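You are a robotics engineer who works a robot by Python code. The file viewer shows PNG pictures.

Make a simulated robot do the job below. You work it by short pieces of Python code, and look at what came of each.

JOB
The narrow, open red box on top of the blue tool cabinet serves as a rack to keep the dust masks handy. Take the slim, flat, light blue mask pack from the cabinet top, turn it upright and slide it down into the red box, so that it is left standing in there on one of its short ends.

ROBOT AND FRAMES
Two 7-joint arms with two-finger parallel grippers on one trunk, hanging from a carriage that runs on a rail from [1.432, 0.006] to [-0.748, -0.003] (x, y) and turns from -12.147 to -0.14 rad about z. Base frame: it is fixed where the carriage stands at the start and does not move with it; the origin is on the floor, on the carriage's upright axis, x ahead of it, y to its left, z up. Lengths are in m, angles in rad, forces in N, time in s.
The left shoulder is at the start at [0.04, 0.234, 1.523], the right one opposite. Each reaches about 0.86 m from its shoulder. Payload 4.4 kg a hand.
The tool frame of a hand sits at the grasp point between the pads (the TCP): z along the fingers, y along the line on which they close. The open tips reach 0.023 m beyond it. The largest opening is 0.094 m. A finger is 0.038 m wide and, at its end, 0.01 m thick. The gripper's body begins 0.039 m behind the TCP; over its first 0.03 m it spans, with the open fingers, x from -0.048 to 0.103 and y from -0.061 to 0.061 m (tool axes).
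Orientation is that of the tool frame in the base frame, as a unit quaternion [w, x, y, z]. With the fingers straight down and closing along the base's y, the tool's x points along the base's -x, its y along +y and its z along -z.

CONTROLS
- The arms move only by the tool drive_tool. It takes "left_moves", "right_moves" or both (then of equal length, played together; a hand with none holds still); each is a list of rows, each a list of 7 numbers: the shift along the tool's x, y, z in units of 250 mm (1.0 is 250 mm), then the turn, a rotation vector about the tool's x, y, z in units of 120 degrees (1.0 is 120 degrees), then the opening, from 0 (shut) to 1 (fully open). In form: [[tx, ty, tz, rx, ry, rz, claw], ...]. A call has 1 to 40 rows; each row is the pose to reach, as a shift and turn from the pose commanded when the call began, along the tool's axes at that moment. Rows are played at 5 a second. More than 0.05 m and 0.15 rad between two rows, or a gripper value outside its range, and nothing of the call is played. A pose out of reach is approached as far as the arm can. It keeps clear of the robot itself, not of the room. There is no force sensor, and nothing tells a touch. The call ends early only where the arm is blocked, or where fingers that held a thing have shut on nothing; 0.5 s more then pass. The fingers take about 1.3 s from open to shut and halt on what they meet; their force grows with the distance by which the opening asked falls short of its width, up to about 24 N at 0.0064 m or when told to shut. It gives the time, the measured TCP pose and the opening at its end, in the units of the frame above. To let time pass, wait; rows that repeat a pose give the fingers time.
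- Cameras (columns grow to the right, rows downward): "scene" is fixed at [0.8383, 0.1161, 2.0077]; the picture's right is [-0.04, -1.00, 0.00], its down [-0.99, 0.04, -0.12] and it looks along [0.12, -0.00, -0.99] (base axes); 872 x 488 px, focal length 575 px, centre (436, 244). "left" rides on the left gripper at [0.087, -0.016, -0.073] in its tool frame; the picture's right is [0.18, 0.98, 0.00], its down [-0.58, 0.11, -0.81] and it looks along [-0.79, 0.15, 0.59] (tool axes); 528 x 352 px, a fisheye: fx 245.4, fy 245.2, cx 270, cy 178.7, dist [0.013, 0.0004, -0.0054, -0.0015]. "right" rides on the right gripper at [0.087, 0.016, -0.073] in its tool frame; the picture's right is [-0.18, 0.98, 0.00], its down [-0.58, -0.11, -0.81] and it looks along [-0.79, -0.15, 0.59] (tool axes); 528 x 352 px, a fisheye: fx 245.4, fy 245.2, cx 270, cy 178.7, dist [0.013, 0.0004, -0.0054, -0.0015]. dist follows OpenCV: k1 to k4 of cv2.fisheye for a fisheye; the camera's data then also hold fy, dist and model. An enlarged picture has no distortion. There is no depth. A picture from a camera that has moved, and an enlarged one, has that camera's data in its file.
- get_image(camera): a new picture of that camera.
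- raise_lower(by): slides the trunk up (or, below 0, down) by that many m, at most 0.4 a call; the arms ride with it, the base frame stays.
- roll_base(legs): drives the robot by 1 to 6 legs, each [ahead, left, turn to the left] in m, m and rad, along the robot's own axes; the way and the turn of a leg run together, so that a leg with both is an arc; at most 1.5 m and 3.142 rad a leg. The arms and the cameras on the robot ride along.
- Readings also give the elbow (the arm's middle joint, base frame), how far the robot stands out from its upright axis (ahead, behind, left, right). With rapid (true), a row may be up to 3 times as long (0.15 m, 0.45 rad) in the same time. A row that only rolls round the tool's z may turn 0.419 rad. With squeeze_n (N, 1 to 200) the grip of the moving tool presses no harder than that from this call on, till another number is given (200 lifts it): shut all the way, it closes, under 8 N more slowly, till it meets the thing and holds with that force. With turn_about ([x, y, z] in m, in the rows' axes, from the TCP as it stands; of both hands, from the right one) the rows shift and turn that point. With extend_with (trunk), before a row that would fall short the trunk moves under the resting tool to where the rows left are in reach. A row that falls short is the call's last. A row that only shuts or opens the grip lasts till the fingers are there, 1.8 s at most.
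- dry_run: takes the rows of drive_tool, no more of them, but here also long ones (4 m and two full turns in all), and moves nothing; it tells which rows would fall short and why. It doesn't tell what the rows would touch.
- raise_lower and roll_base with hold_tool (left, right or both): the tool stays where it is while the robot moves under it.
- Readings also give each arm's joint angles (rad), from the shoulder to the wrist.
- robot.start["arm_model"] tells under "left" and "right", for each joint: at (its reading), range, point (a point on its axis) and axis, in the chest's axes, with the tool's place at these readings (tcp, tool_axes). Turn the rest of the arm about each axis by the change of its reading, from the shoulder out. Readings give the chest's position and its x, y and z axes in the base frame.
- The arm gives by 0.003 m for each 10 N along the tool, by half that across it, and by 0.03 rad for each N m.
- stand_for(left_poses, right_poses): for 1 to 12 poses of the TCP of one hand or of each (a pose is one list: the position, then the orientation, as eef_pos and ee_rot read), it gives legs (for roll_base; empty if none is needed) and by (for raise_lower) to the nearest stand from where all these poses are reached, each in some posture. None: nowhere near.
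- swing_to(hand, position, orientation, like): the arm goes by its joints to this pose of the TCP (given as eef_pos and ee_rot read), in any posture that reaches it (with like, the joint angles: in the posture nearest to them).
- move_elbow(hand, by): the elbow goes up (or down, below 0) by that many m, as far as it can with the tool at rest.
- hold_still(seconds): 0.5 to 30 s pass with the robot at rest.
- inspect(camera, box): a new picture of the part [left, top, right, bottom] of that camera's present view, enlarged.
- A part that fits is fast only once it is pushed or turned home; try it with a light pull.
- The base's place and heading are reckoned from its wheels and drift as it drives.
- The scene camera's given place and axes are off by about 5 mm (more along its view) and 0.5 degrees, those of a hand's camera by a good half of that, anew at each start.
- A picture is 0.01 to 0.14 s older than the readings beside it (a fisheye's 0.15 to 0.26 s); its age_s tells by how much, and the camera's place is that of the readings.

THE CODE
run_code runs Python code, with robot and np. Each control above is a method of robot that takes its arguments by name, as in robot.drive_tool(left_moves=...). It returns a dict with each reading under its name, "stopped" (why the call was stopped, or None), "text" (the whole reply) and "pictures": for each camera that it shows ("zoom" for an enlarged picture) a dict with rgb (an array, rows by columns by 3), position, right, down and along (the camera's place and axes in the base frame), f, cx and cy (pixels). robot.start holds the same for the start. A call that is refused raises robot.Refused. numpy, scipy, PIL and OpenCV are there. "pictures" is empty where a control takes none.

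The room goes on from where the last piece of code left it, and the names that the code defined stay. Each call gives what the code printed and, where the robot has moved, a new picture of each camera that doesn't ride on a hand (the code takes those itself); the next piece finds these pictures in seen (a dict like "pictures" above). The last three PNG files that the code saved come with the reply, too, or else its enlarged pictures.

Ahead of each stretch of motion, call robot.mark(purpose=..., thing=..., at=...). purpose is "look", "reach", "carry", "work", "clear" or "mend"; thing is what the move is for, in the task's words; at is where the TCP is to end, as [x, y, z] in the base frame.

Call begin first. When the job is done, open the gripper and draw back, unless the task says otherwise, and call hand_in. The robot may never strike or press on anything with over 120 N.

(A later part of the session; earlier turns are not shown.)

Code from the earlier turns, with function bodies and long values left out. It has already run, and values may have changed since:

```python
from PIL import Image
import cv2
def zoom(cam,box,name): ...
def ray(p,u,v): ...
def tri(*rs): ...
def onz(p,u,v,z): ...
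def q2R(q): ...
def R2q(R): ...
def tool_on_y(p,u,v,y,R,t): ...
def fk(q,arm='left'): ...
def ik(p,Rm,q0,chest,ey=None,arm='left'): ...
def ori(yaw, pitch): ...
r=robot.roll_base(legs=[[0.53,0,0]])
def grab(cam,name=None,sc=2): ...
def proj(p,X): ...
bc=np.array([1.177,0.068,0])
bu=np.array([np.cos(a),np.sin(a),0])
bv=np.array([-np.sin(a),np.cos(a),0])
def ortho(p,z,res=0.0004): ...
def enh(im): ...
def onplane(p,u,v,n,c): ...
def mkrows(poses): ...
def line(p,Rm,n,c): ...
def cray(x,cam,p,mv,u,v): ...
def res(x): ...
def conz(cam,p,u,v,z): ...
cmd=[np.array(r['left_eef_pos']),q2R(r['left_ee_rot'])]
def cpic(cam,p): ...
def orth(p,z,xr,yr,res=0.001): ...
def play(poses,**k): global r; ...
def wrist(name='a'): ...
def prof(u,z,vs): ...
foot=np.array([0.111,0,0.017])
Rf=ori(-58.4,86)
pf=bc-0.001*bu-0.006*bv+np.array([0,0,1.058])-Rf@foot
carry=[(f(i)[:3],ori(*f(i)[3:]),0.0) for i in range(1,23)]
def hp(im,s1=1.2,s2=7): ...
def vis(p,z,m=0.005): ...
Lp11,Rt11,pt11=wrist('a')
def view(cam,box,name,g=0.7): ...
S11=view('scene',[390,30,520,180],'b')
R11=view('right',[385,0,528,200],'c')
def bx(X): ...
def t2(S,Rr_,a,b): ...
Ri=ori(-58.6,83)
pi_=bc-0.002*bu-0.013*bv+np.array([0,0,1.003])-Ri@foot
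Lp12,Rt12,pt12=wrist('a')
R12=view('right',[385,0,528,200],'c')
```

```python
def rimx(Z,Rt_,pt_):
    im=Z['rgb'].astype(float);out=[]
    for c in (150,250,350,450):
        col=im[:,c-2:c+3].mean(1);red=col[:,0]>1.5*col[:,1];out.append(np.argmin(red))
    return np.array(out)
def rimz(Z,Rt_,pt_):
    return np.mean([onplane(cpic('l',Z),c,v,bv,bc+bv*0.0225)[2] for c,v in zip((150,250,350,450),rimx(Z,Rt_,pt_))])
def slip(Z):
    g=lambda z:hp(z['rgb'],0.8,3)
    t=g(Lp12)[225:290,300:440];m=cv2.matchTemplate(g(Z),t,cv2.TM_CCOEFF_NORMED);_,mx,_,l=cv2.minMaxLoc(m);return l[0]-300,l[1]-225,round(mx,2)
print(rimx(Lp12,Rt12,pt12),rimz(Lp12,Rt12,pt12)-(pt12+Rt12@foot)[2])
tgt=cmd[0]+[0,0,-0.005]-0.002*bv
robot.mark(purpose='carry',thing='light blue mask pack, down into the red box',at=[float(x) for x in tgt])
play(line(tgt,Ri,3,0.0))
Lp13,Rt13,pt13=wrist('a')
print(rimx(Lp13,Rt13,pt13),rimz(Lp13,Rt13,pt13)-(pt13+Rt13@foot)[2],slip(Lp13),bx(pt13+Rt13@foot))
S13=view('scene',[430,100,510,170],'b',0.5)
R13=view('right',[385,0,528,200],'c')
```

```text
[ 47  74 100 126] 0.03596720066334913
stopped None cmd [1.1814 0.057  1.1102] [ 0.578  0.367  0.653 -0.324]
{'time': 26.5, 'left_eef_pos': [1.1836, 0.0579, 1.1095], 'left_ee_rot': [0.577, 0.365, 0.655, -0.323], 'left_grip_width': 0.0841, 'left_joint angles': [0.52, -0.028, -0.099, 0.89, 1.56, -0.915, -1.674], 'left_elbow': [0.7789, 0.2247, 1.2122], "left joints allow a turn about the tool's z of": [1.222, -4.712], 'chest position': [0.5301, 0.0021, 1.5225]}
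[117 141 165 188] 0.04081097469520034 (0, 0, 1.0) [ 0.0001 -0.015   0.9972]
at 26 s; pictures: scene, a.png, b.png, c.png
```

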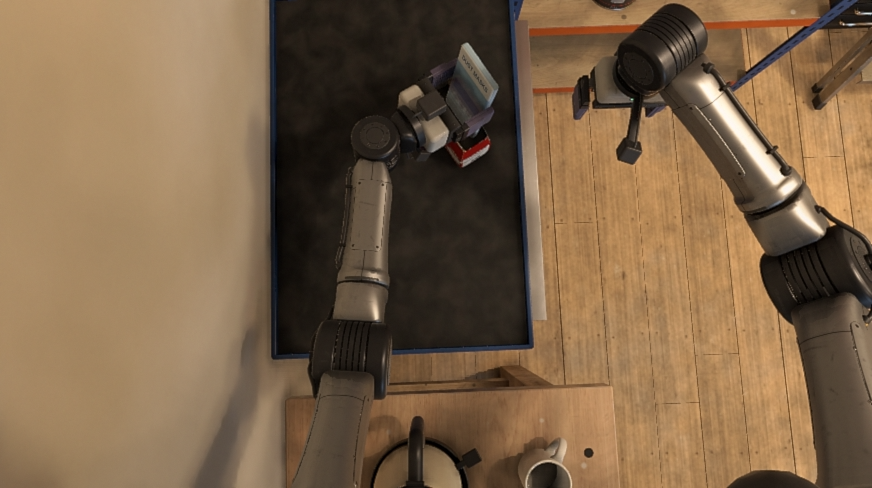

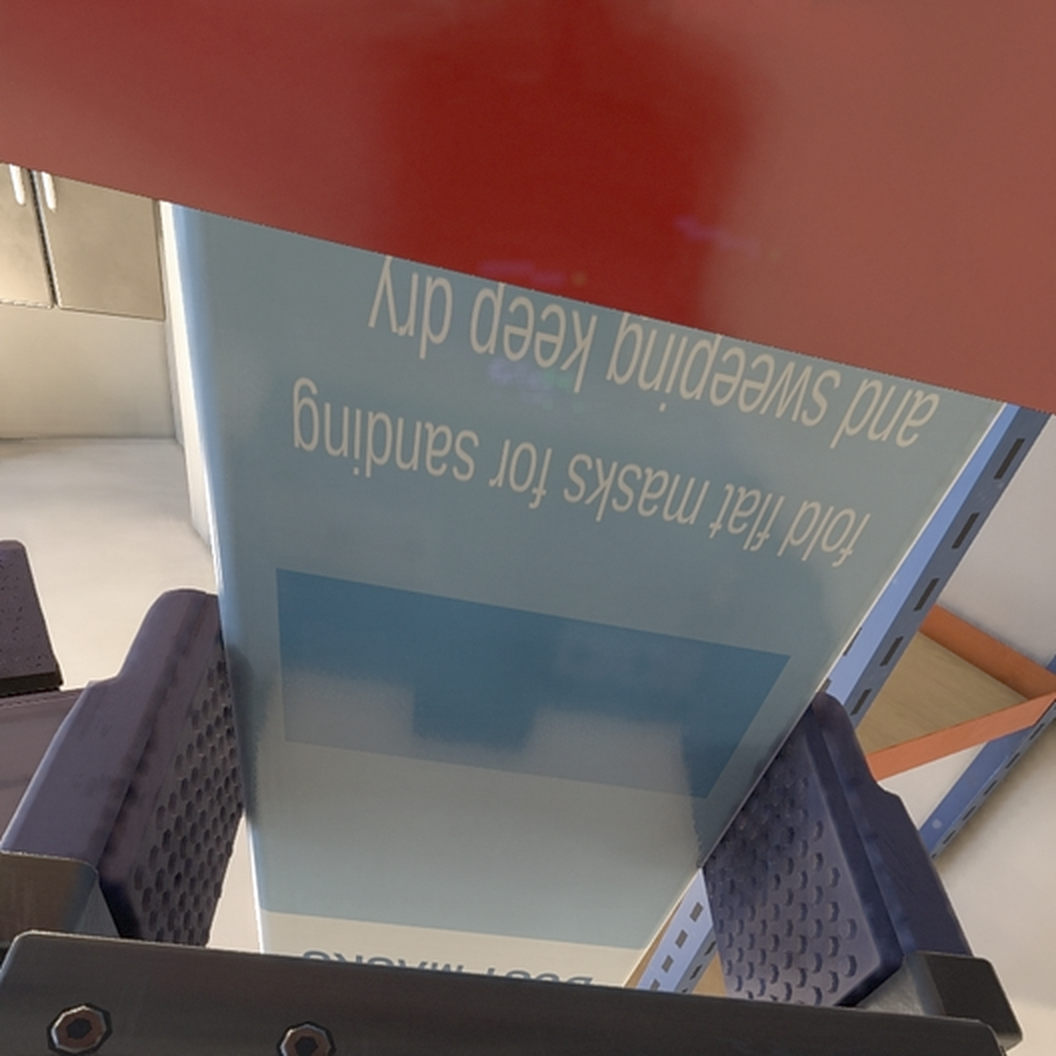

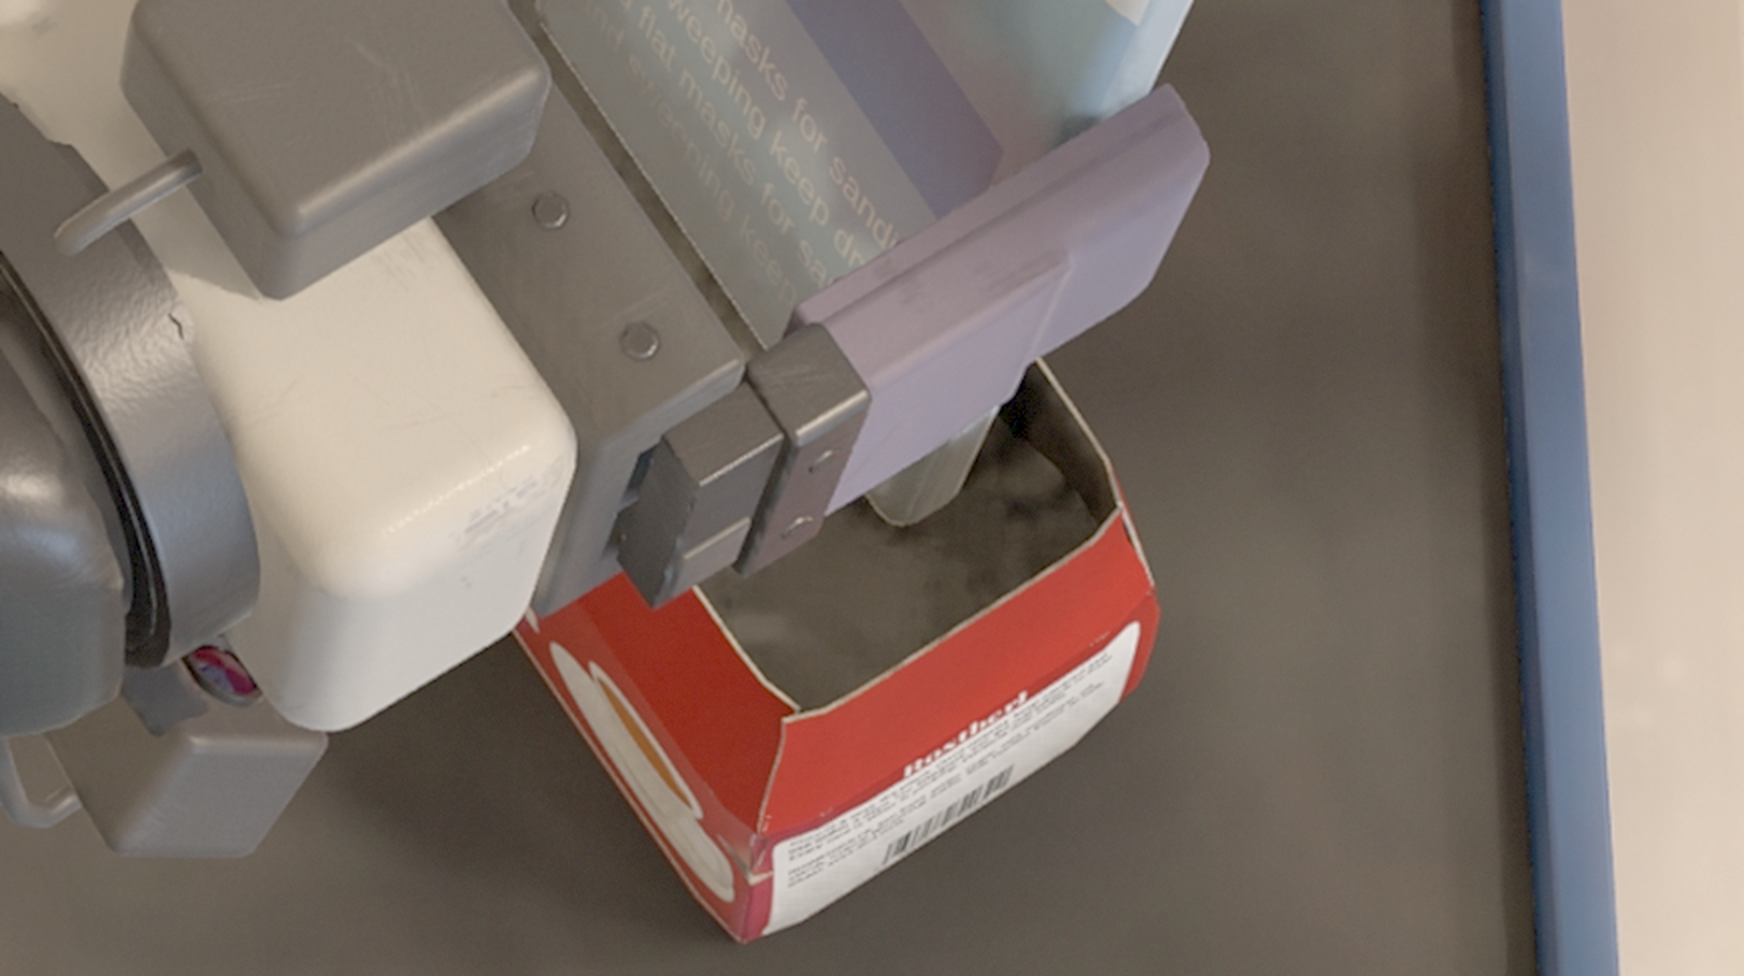

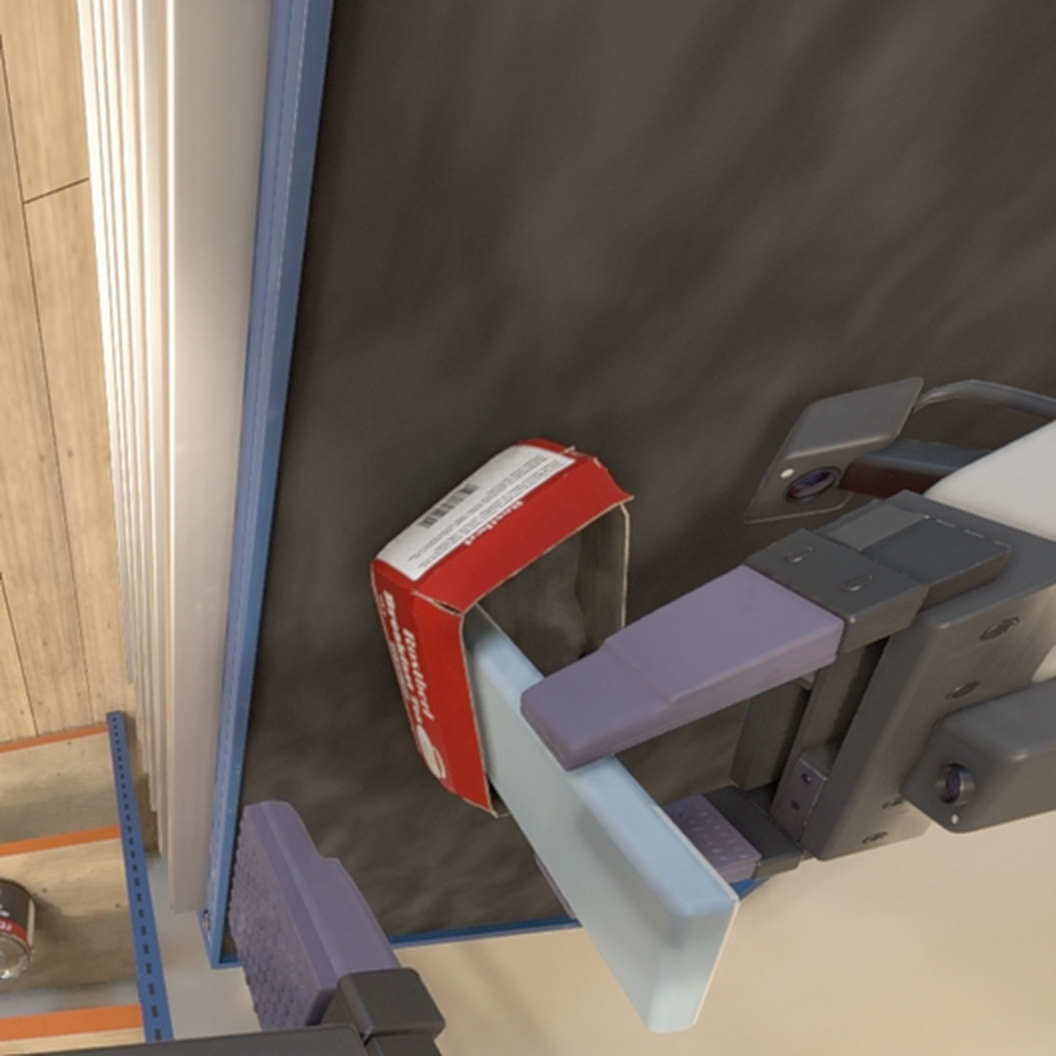

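```python
tgt=cmd[0]+Ri@[0.004,0,0]
robot.mark(purpose='carry',thing='light blue mask pack, down into the red box',at=[float(x) for x in tgt])
play(line(tgt,Ri,3,0.0))
Lp14,Rt14,pt14=wrist('a')
print(rimx(Lp14,Rt14,pt14),rimz(Lp14,Rt14,pt14)-(pt14+Rt14@foot)[2],slip(Lp14),bx(pt14+Rt14@foot))
S14=view('scene',[430,100,510,170],'b',0.5)
R14=view('right',[385,0,528,200],'c')
```

```text
stopped None cmd [1.1812 0.0574 1.1063] [ 0.578  0.367  0.653 -0.324]
{'time': 27.3, 'left_eef_pos': [1.1817, 0.0582, 1.1051], 'left_ee_rot': [0.577, 0.366, 0.655, -0.324], 'left_grip_width': 0.0841, 'left_joint angles': [0.524, -0.03, -0.094, 0.869, 1.567, -0.918, -1.696], 'left_elbow': [0.7841, 0.2225, 1.212], "left joints allow a turn about the tool's z of": [1.222, -4.712], 'chest position': [0.53, 0.0021, 1.5225]}
[168 190 212 233] 0.045633429384501545 (0, 0, 0.95) [-0.0014 -0.0138  0.9928]
at 27 s; pictures: scene, a.png, b.png, c.png
```

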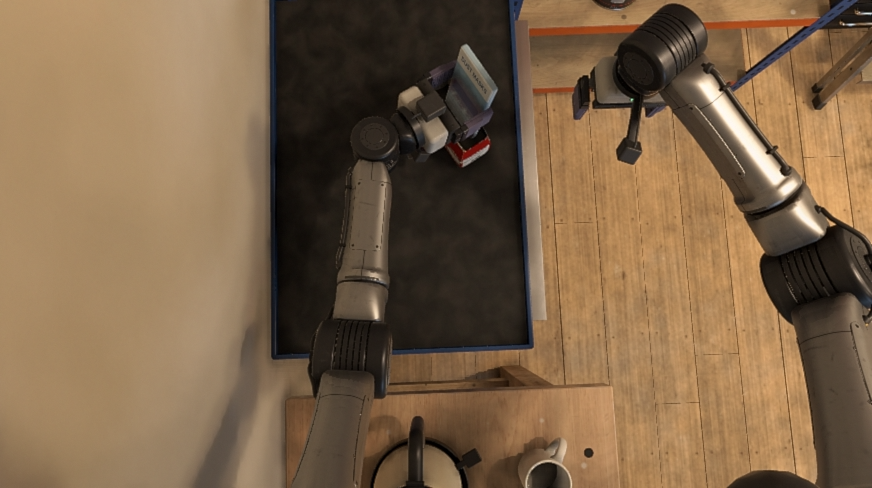

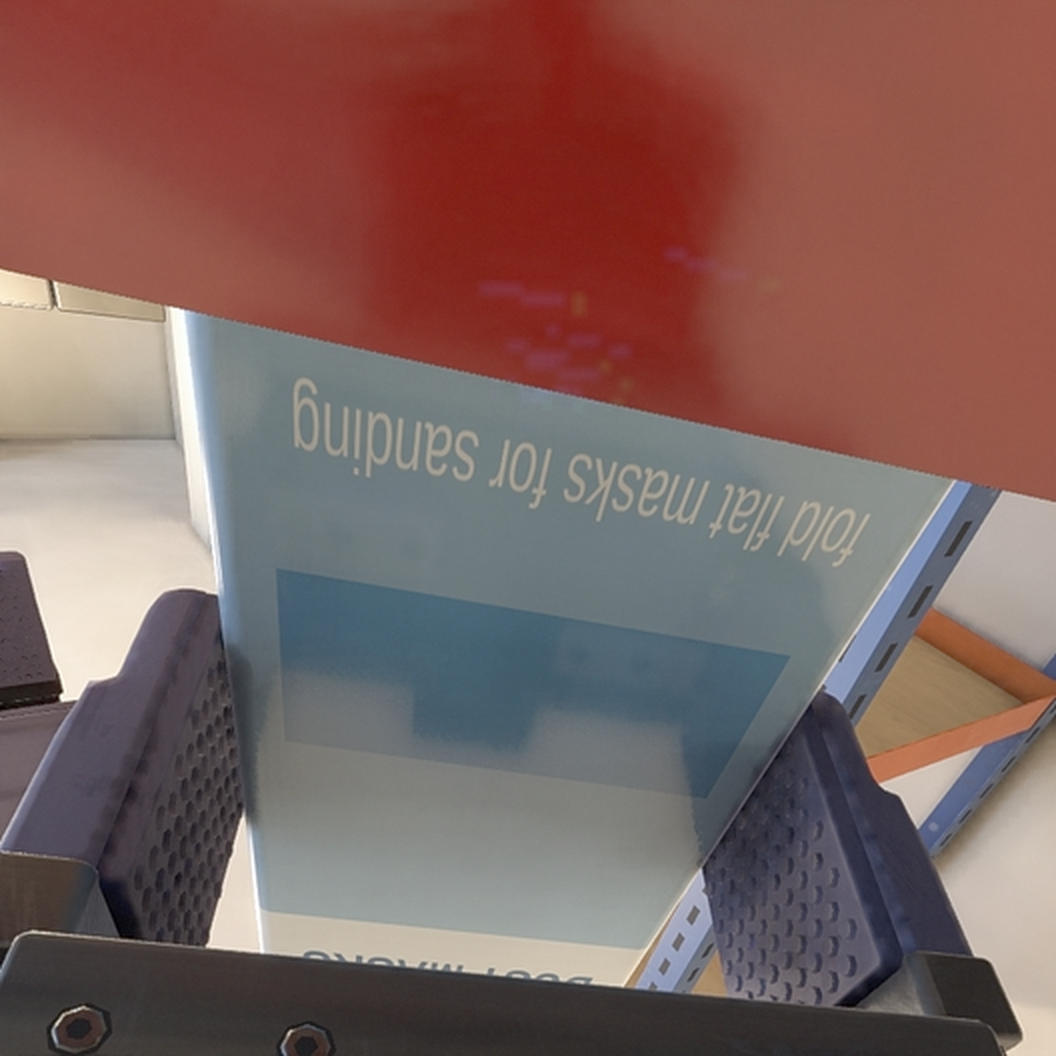

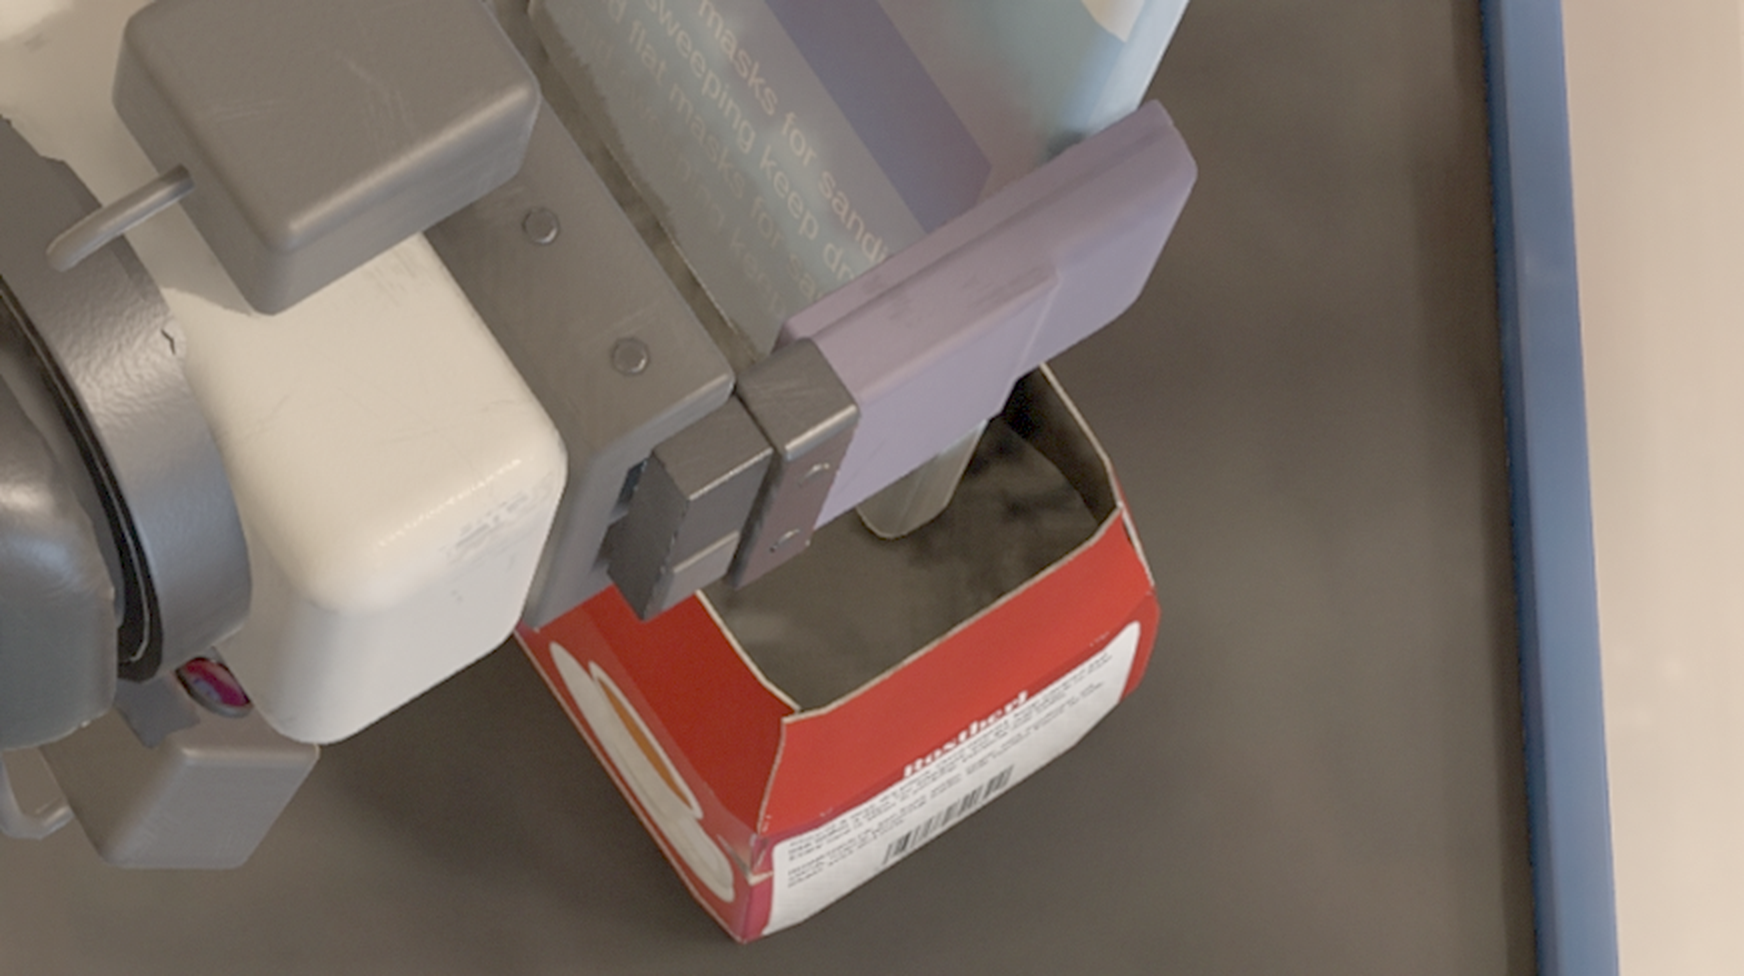

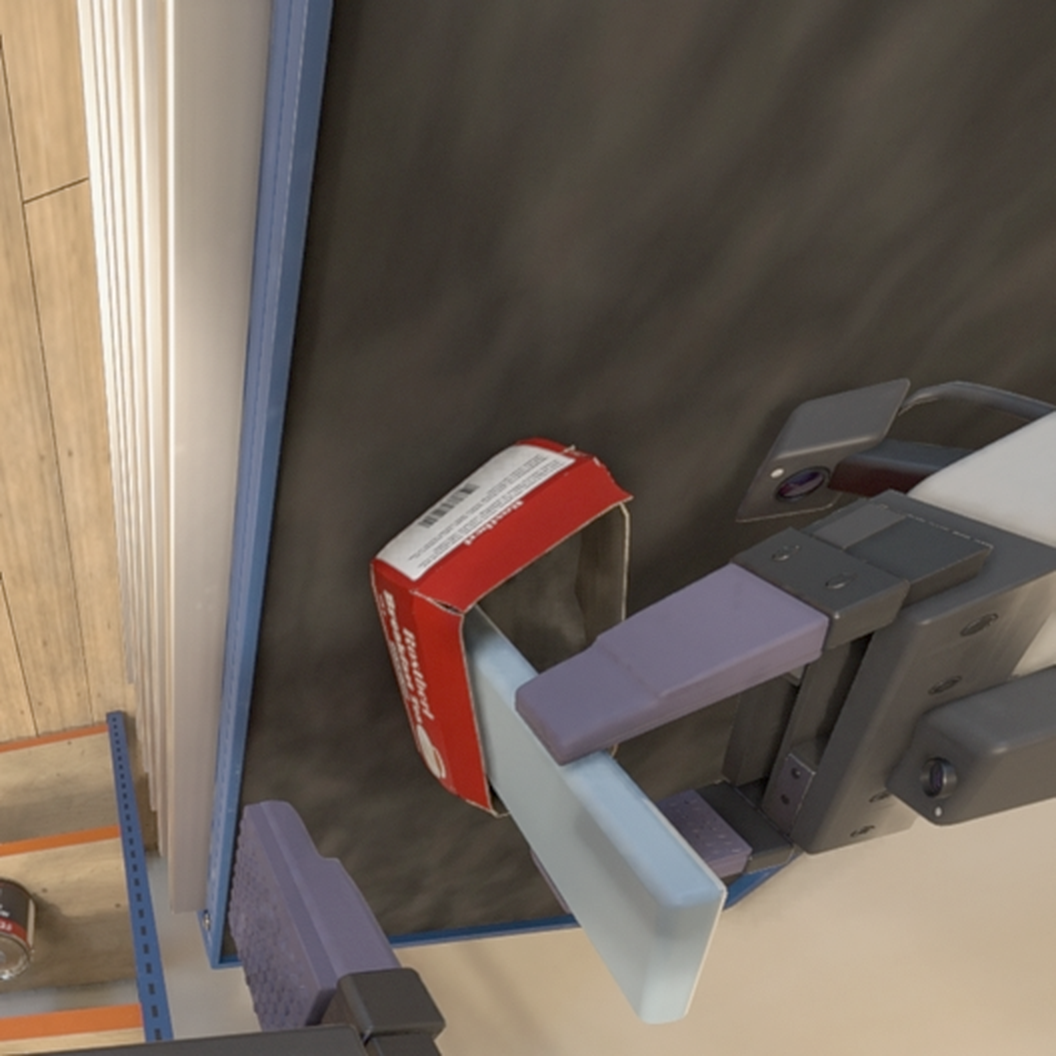

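```python
Zref=cpic('l',Lp14);camT={k:Rt14.T@(Zref[k]-(pt14 if k=='position' else 0)) for k in ('position','right','down','along')}
def rimc(Z):
    q=dict(Z)
    for k in camT:q[k]=cmd[1]@camT[k]+(cmd[0] if k=='position' else 0)
    im=Z['rgb'].astype(float);out=[]
    for c in (170,230,290,330):
        col=im[:,c-2:c+3].mean(1);v=np.argmin(col[:,0]>1.35*col[:,1]);out.append(onplane(q,c,v,bv,bc+bv*0.0225)[2])
    return float(np.median(out))
def hdr(Z):
    im=Z['rgb'].astype(float);col=im[440:475,220:240].mean(1);q=col[:,0]/col[:,2];return 440+int(np.argmax(q[2:]-q[:-2]))
prev=rimc(Lp14);h0=hdr(Lp14);print(prev,h0)
robot.mark(purpose='carry',thing='light blue mask pack, down to the bottom of the red box',at=[float(x) for x in cmd[0]+Ri@[0.03,0,0]])
for i in range(7):
    tgt=cmd[0]+Ri@[0.005,0,0]
    play([(tgt,Ri,0.0)])
    Lq,Rq,pq=wrist('a');z=rimc(Lq);print(i,round(z-prev,4),hdr(Lq),bx(pq+Rq@foot))
    if r['stopped'] or z-prev<-0.0012 or abs(hdr(Lq)-h0)>1:break
    prev=z
S15=view('scene',[390,30,520,180],'b',0.6)
R15=view('right',[385,0,528,200],'c')
```

```text
1.0394274658113187 464
stopped None cmd [1.1808 0.058  1.1013] [ 0.578  0.367  0.653 -0.324]
{'time': 27.8, 'left_eef_pos': [1.1813, 0.059, 1.1007], 'left_ee_rot': [0.576, 0.365, 0.656, -0.323], 'left_grip_width': 0.0841, 'left_joint angles': [0.527, -0.033, -0.089, 0.852, 1.574, -0.92, -1.712], 'left_elbow': [0.7826, 0.2217, 1.2141], "left joints allow a turn about the tool's z of": [1.222, -4.712], 'chest position': [0.53, 0.0021, 1.5225]}
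0 -0.003 464 [-0.0014 -0.0126  0.9884]
at 28 s; pictures: scene, a.png, b.png, c.png
```

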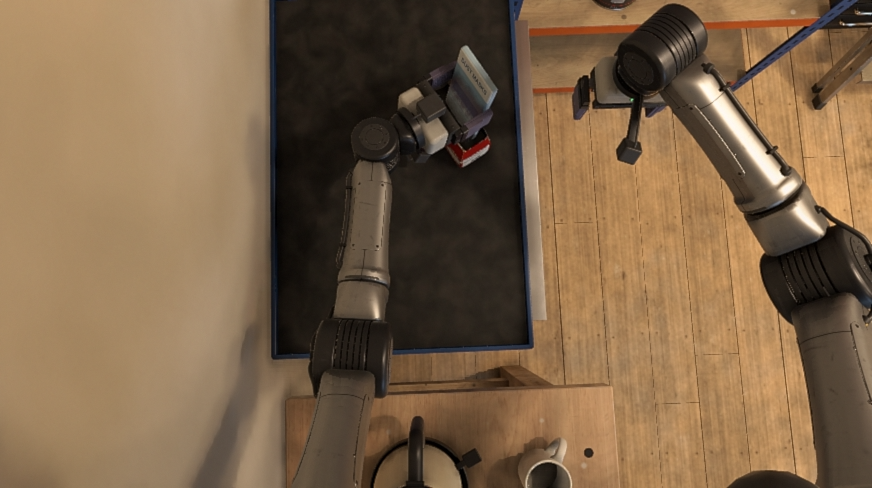

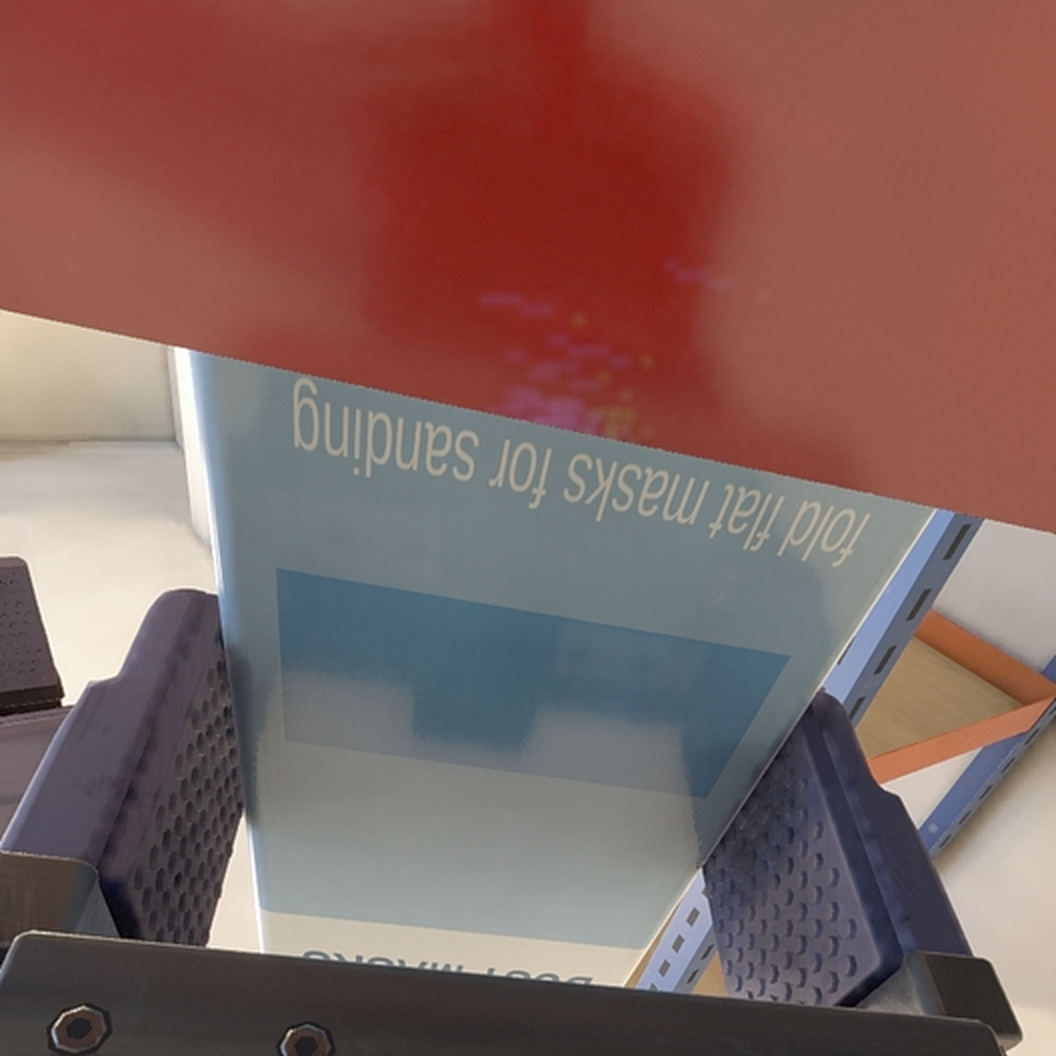

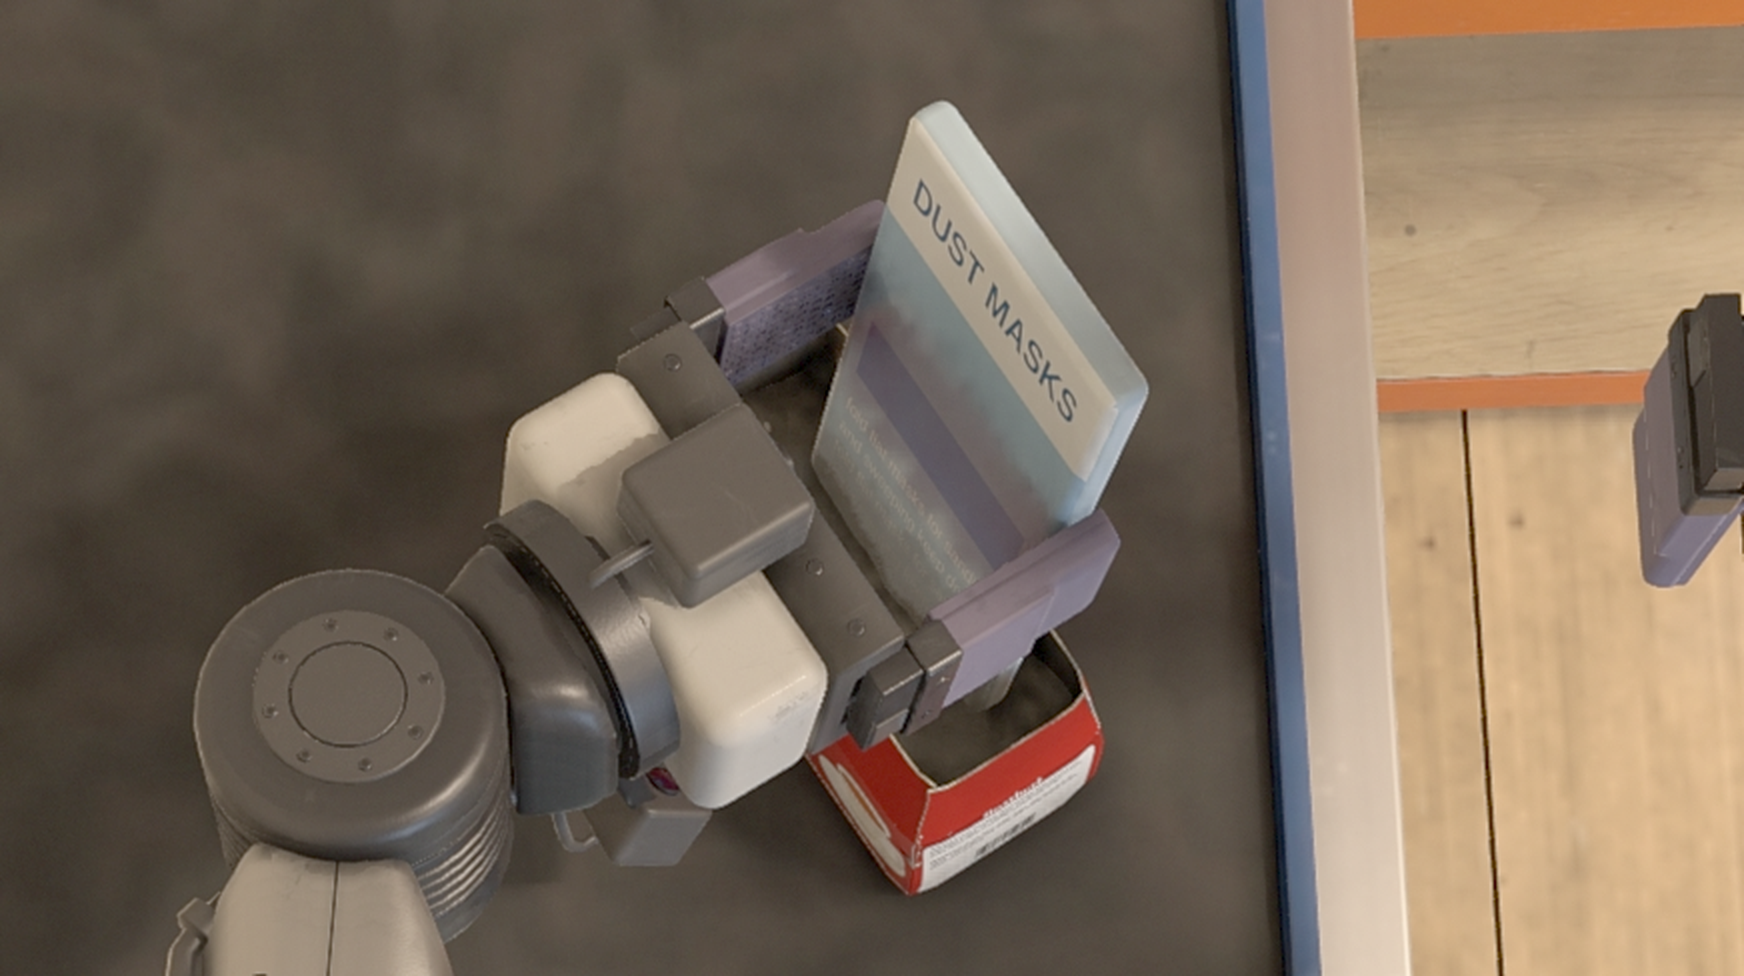

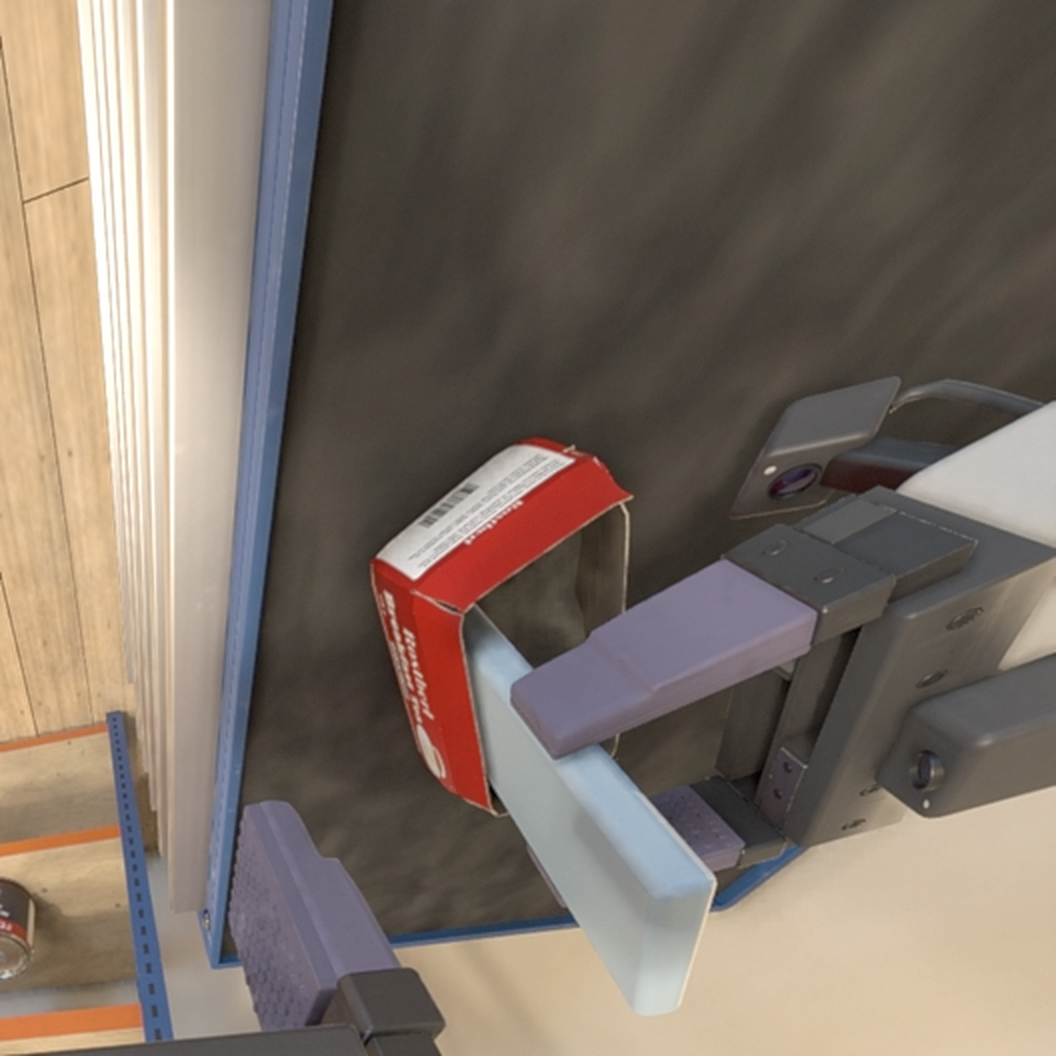

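```python
Lq,Rq,pq=wrist('a');z=rimc(Lq);print(z-prev,hdr(Lq))
```

```text
-0.0029694257268300106 464
at 28 s; pictures: a.png
```

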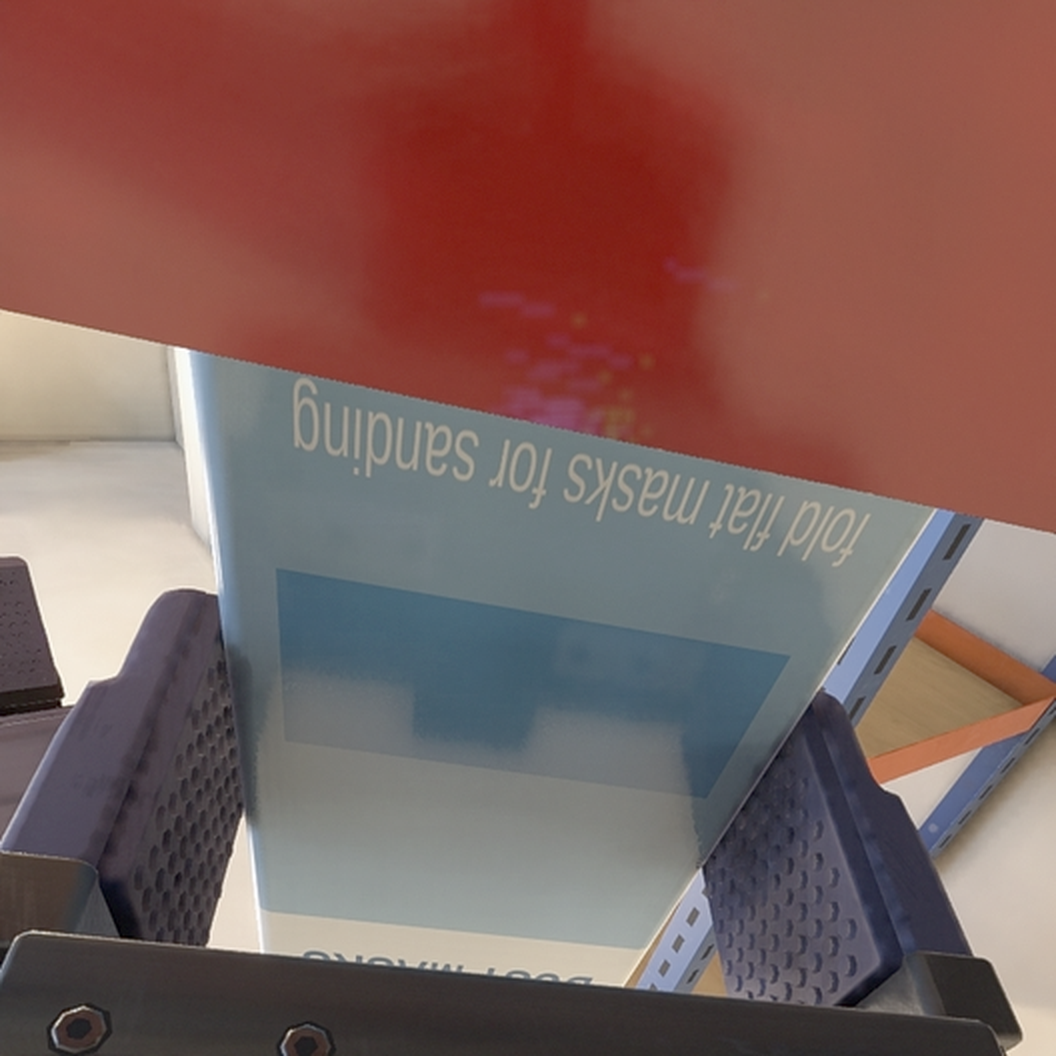

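```python
r=robot.hold_still(seconds=0.5);print(r['left_eef_pos'],r['left_joint angles'])
Lq,Rq,pq=wrist('a');z=rimc(Lq);print(z-prev,hdr(Lq))
for q in ([0.511, -0.021, -0.105, 0.918, 1.553, -0.915, -1.649],[0.52, -0.028, -0.099, 0.89, 1.56, -0.915, -1.674],[0.524, -0.03, -0.094, 0.869, 1.567, -0.918, -1.696],[0.527, -0.033, -0.089, 0.852, 1.574, -0.92, -1.712],r['left_joint angles']):print(fk(q)[0]+r['chest position'])
```

```text
[1.1814, 0.0591, 1.1008] [0.527, -0.033, -0.089, 0.852, 1.574, -0.92, -1.714]
-4.650728586241826e-05 464
[1.1806 0.0586 1.1136]
[1.1821 0.0565 1.1099]
[1.1819 0.0569 1.1053]
[1.1816 0.0566 1.1019]
[1.1816 0.0566 1.1019]
at 28 s; pictures: scene, a.png
```

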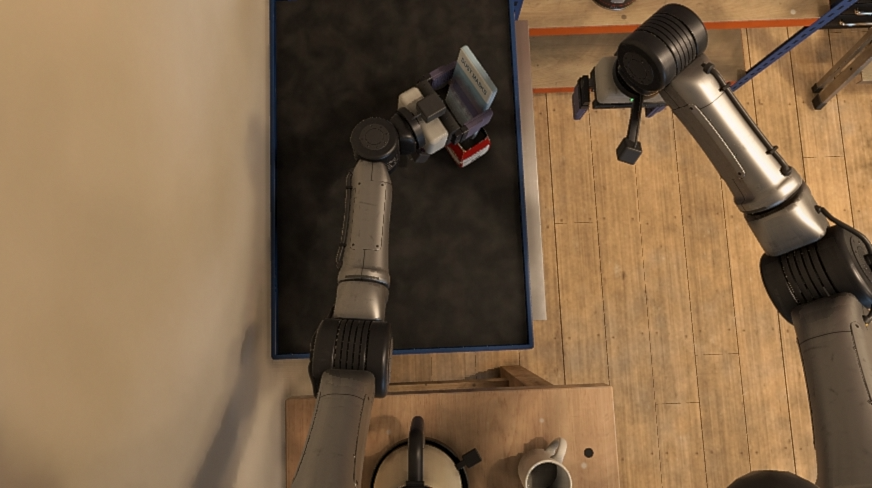

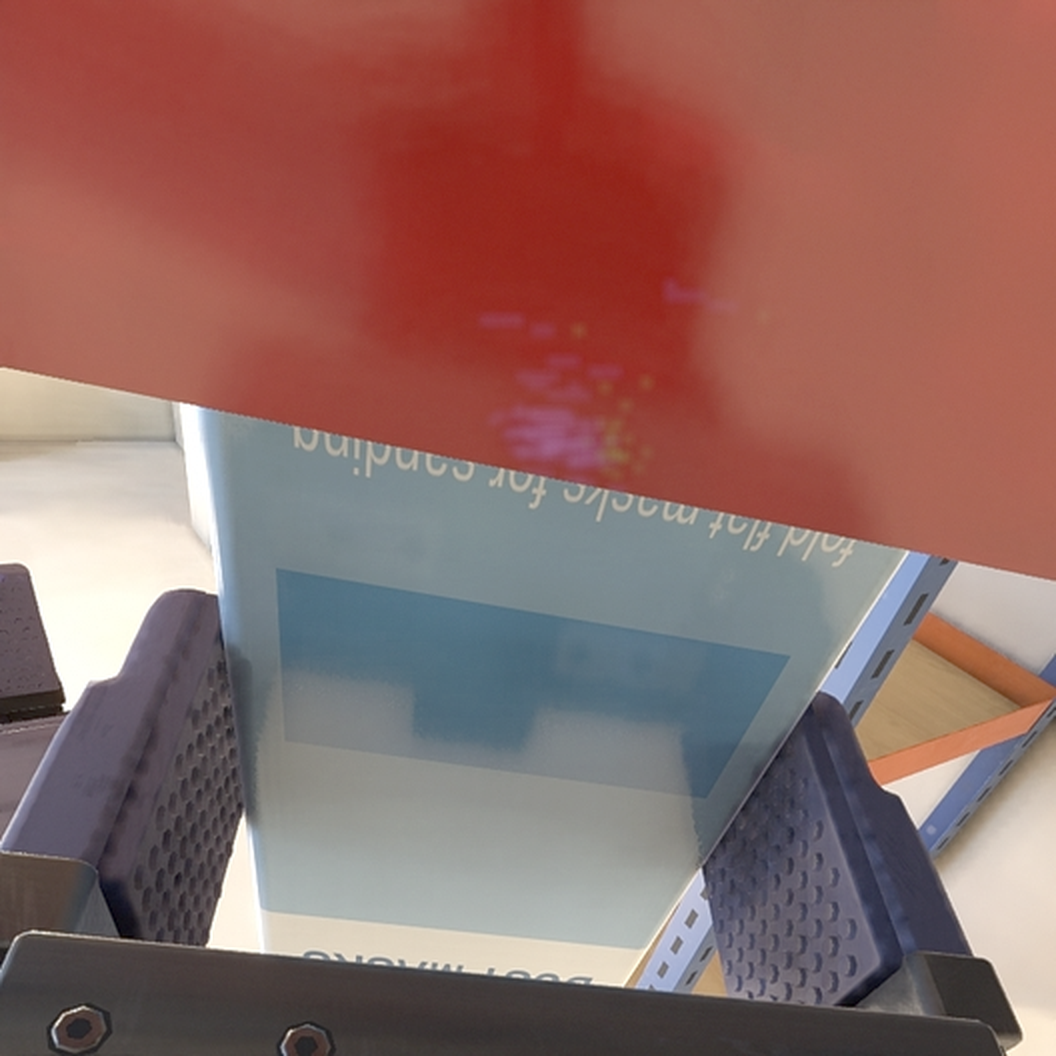

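```python
tgt=cmd[0]+Ri@[0.026,0,0]
robot.mark(purpose='carry',thing='light blue mask pack, down to the bottom of the red box',at=[float(x) for x in tgt])
ps=line(tgt,Ri,7,0.0);ps.append(ps[-1])
play(ps,squeeze_n=10)
Lq,Rq,pq=wrist('a');z=rimc(Lq);print(z-prev,hdr(Lq),bx(pq+Rq@foot))
S16=view('scene',[390,30,520,180],'b',0.6)
R16=view('right',[385,0,528,200],'c')
```

```text
stopped None cmd [1.1792 0.0607 1.0755] [ 0.578  0.367  0.653 -0.324]
{'time': 30.1, 'left_eef_pos': [1.1794, 0.0623, 1.0739], 'left_ee_rot': [0.576, 0.366, 0.655, -0.324], 'left_grip_width': 0.0844, 'left_joint angles': [0.559, -0.044, -0.049, 0.71, 1.621, -0.944, -1.848], 'left_elbow': [0.7962, 0.2171, 1.2217], "left joints allow a turn about the tool's z of": [1.047, -4.887], 'chest position': [0.5299, 0.0021, 1.5225]}
-0.0004855621831016954 464 [-0.0013 -0.009   0.9616]
at 30 s; pictures: scene, a.png, b.png, c.png
```

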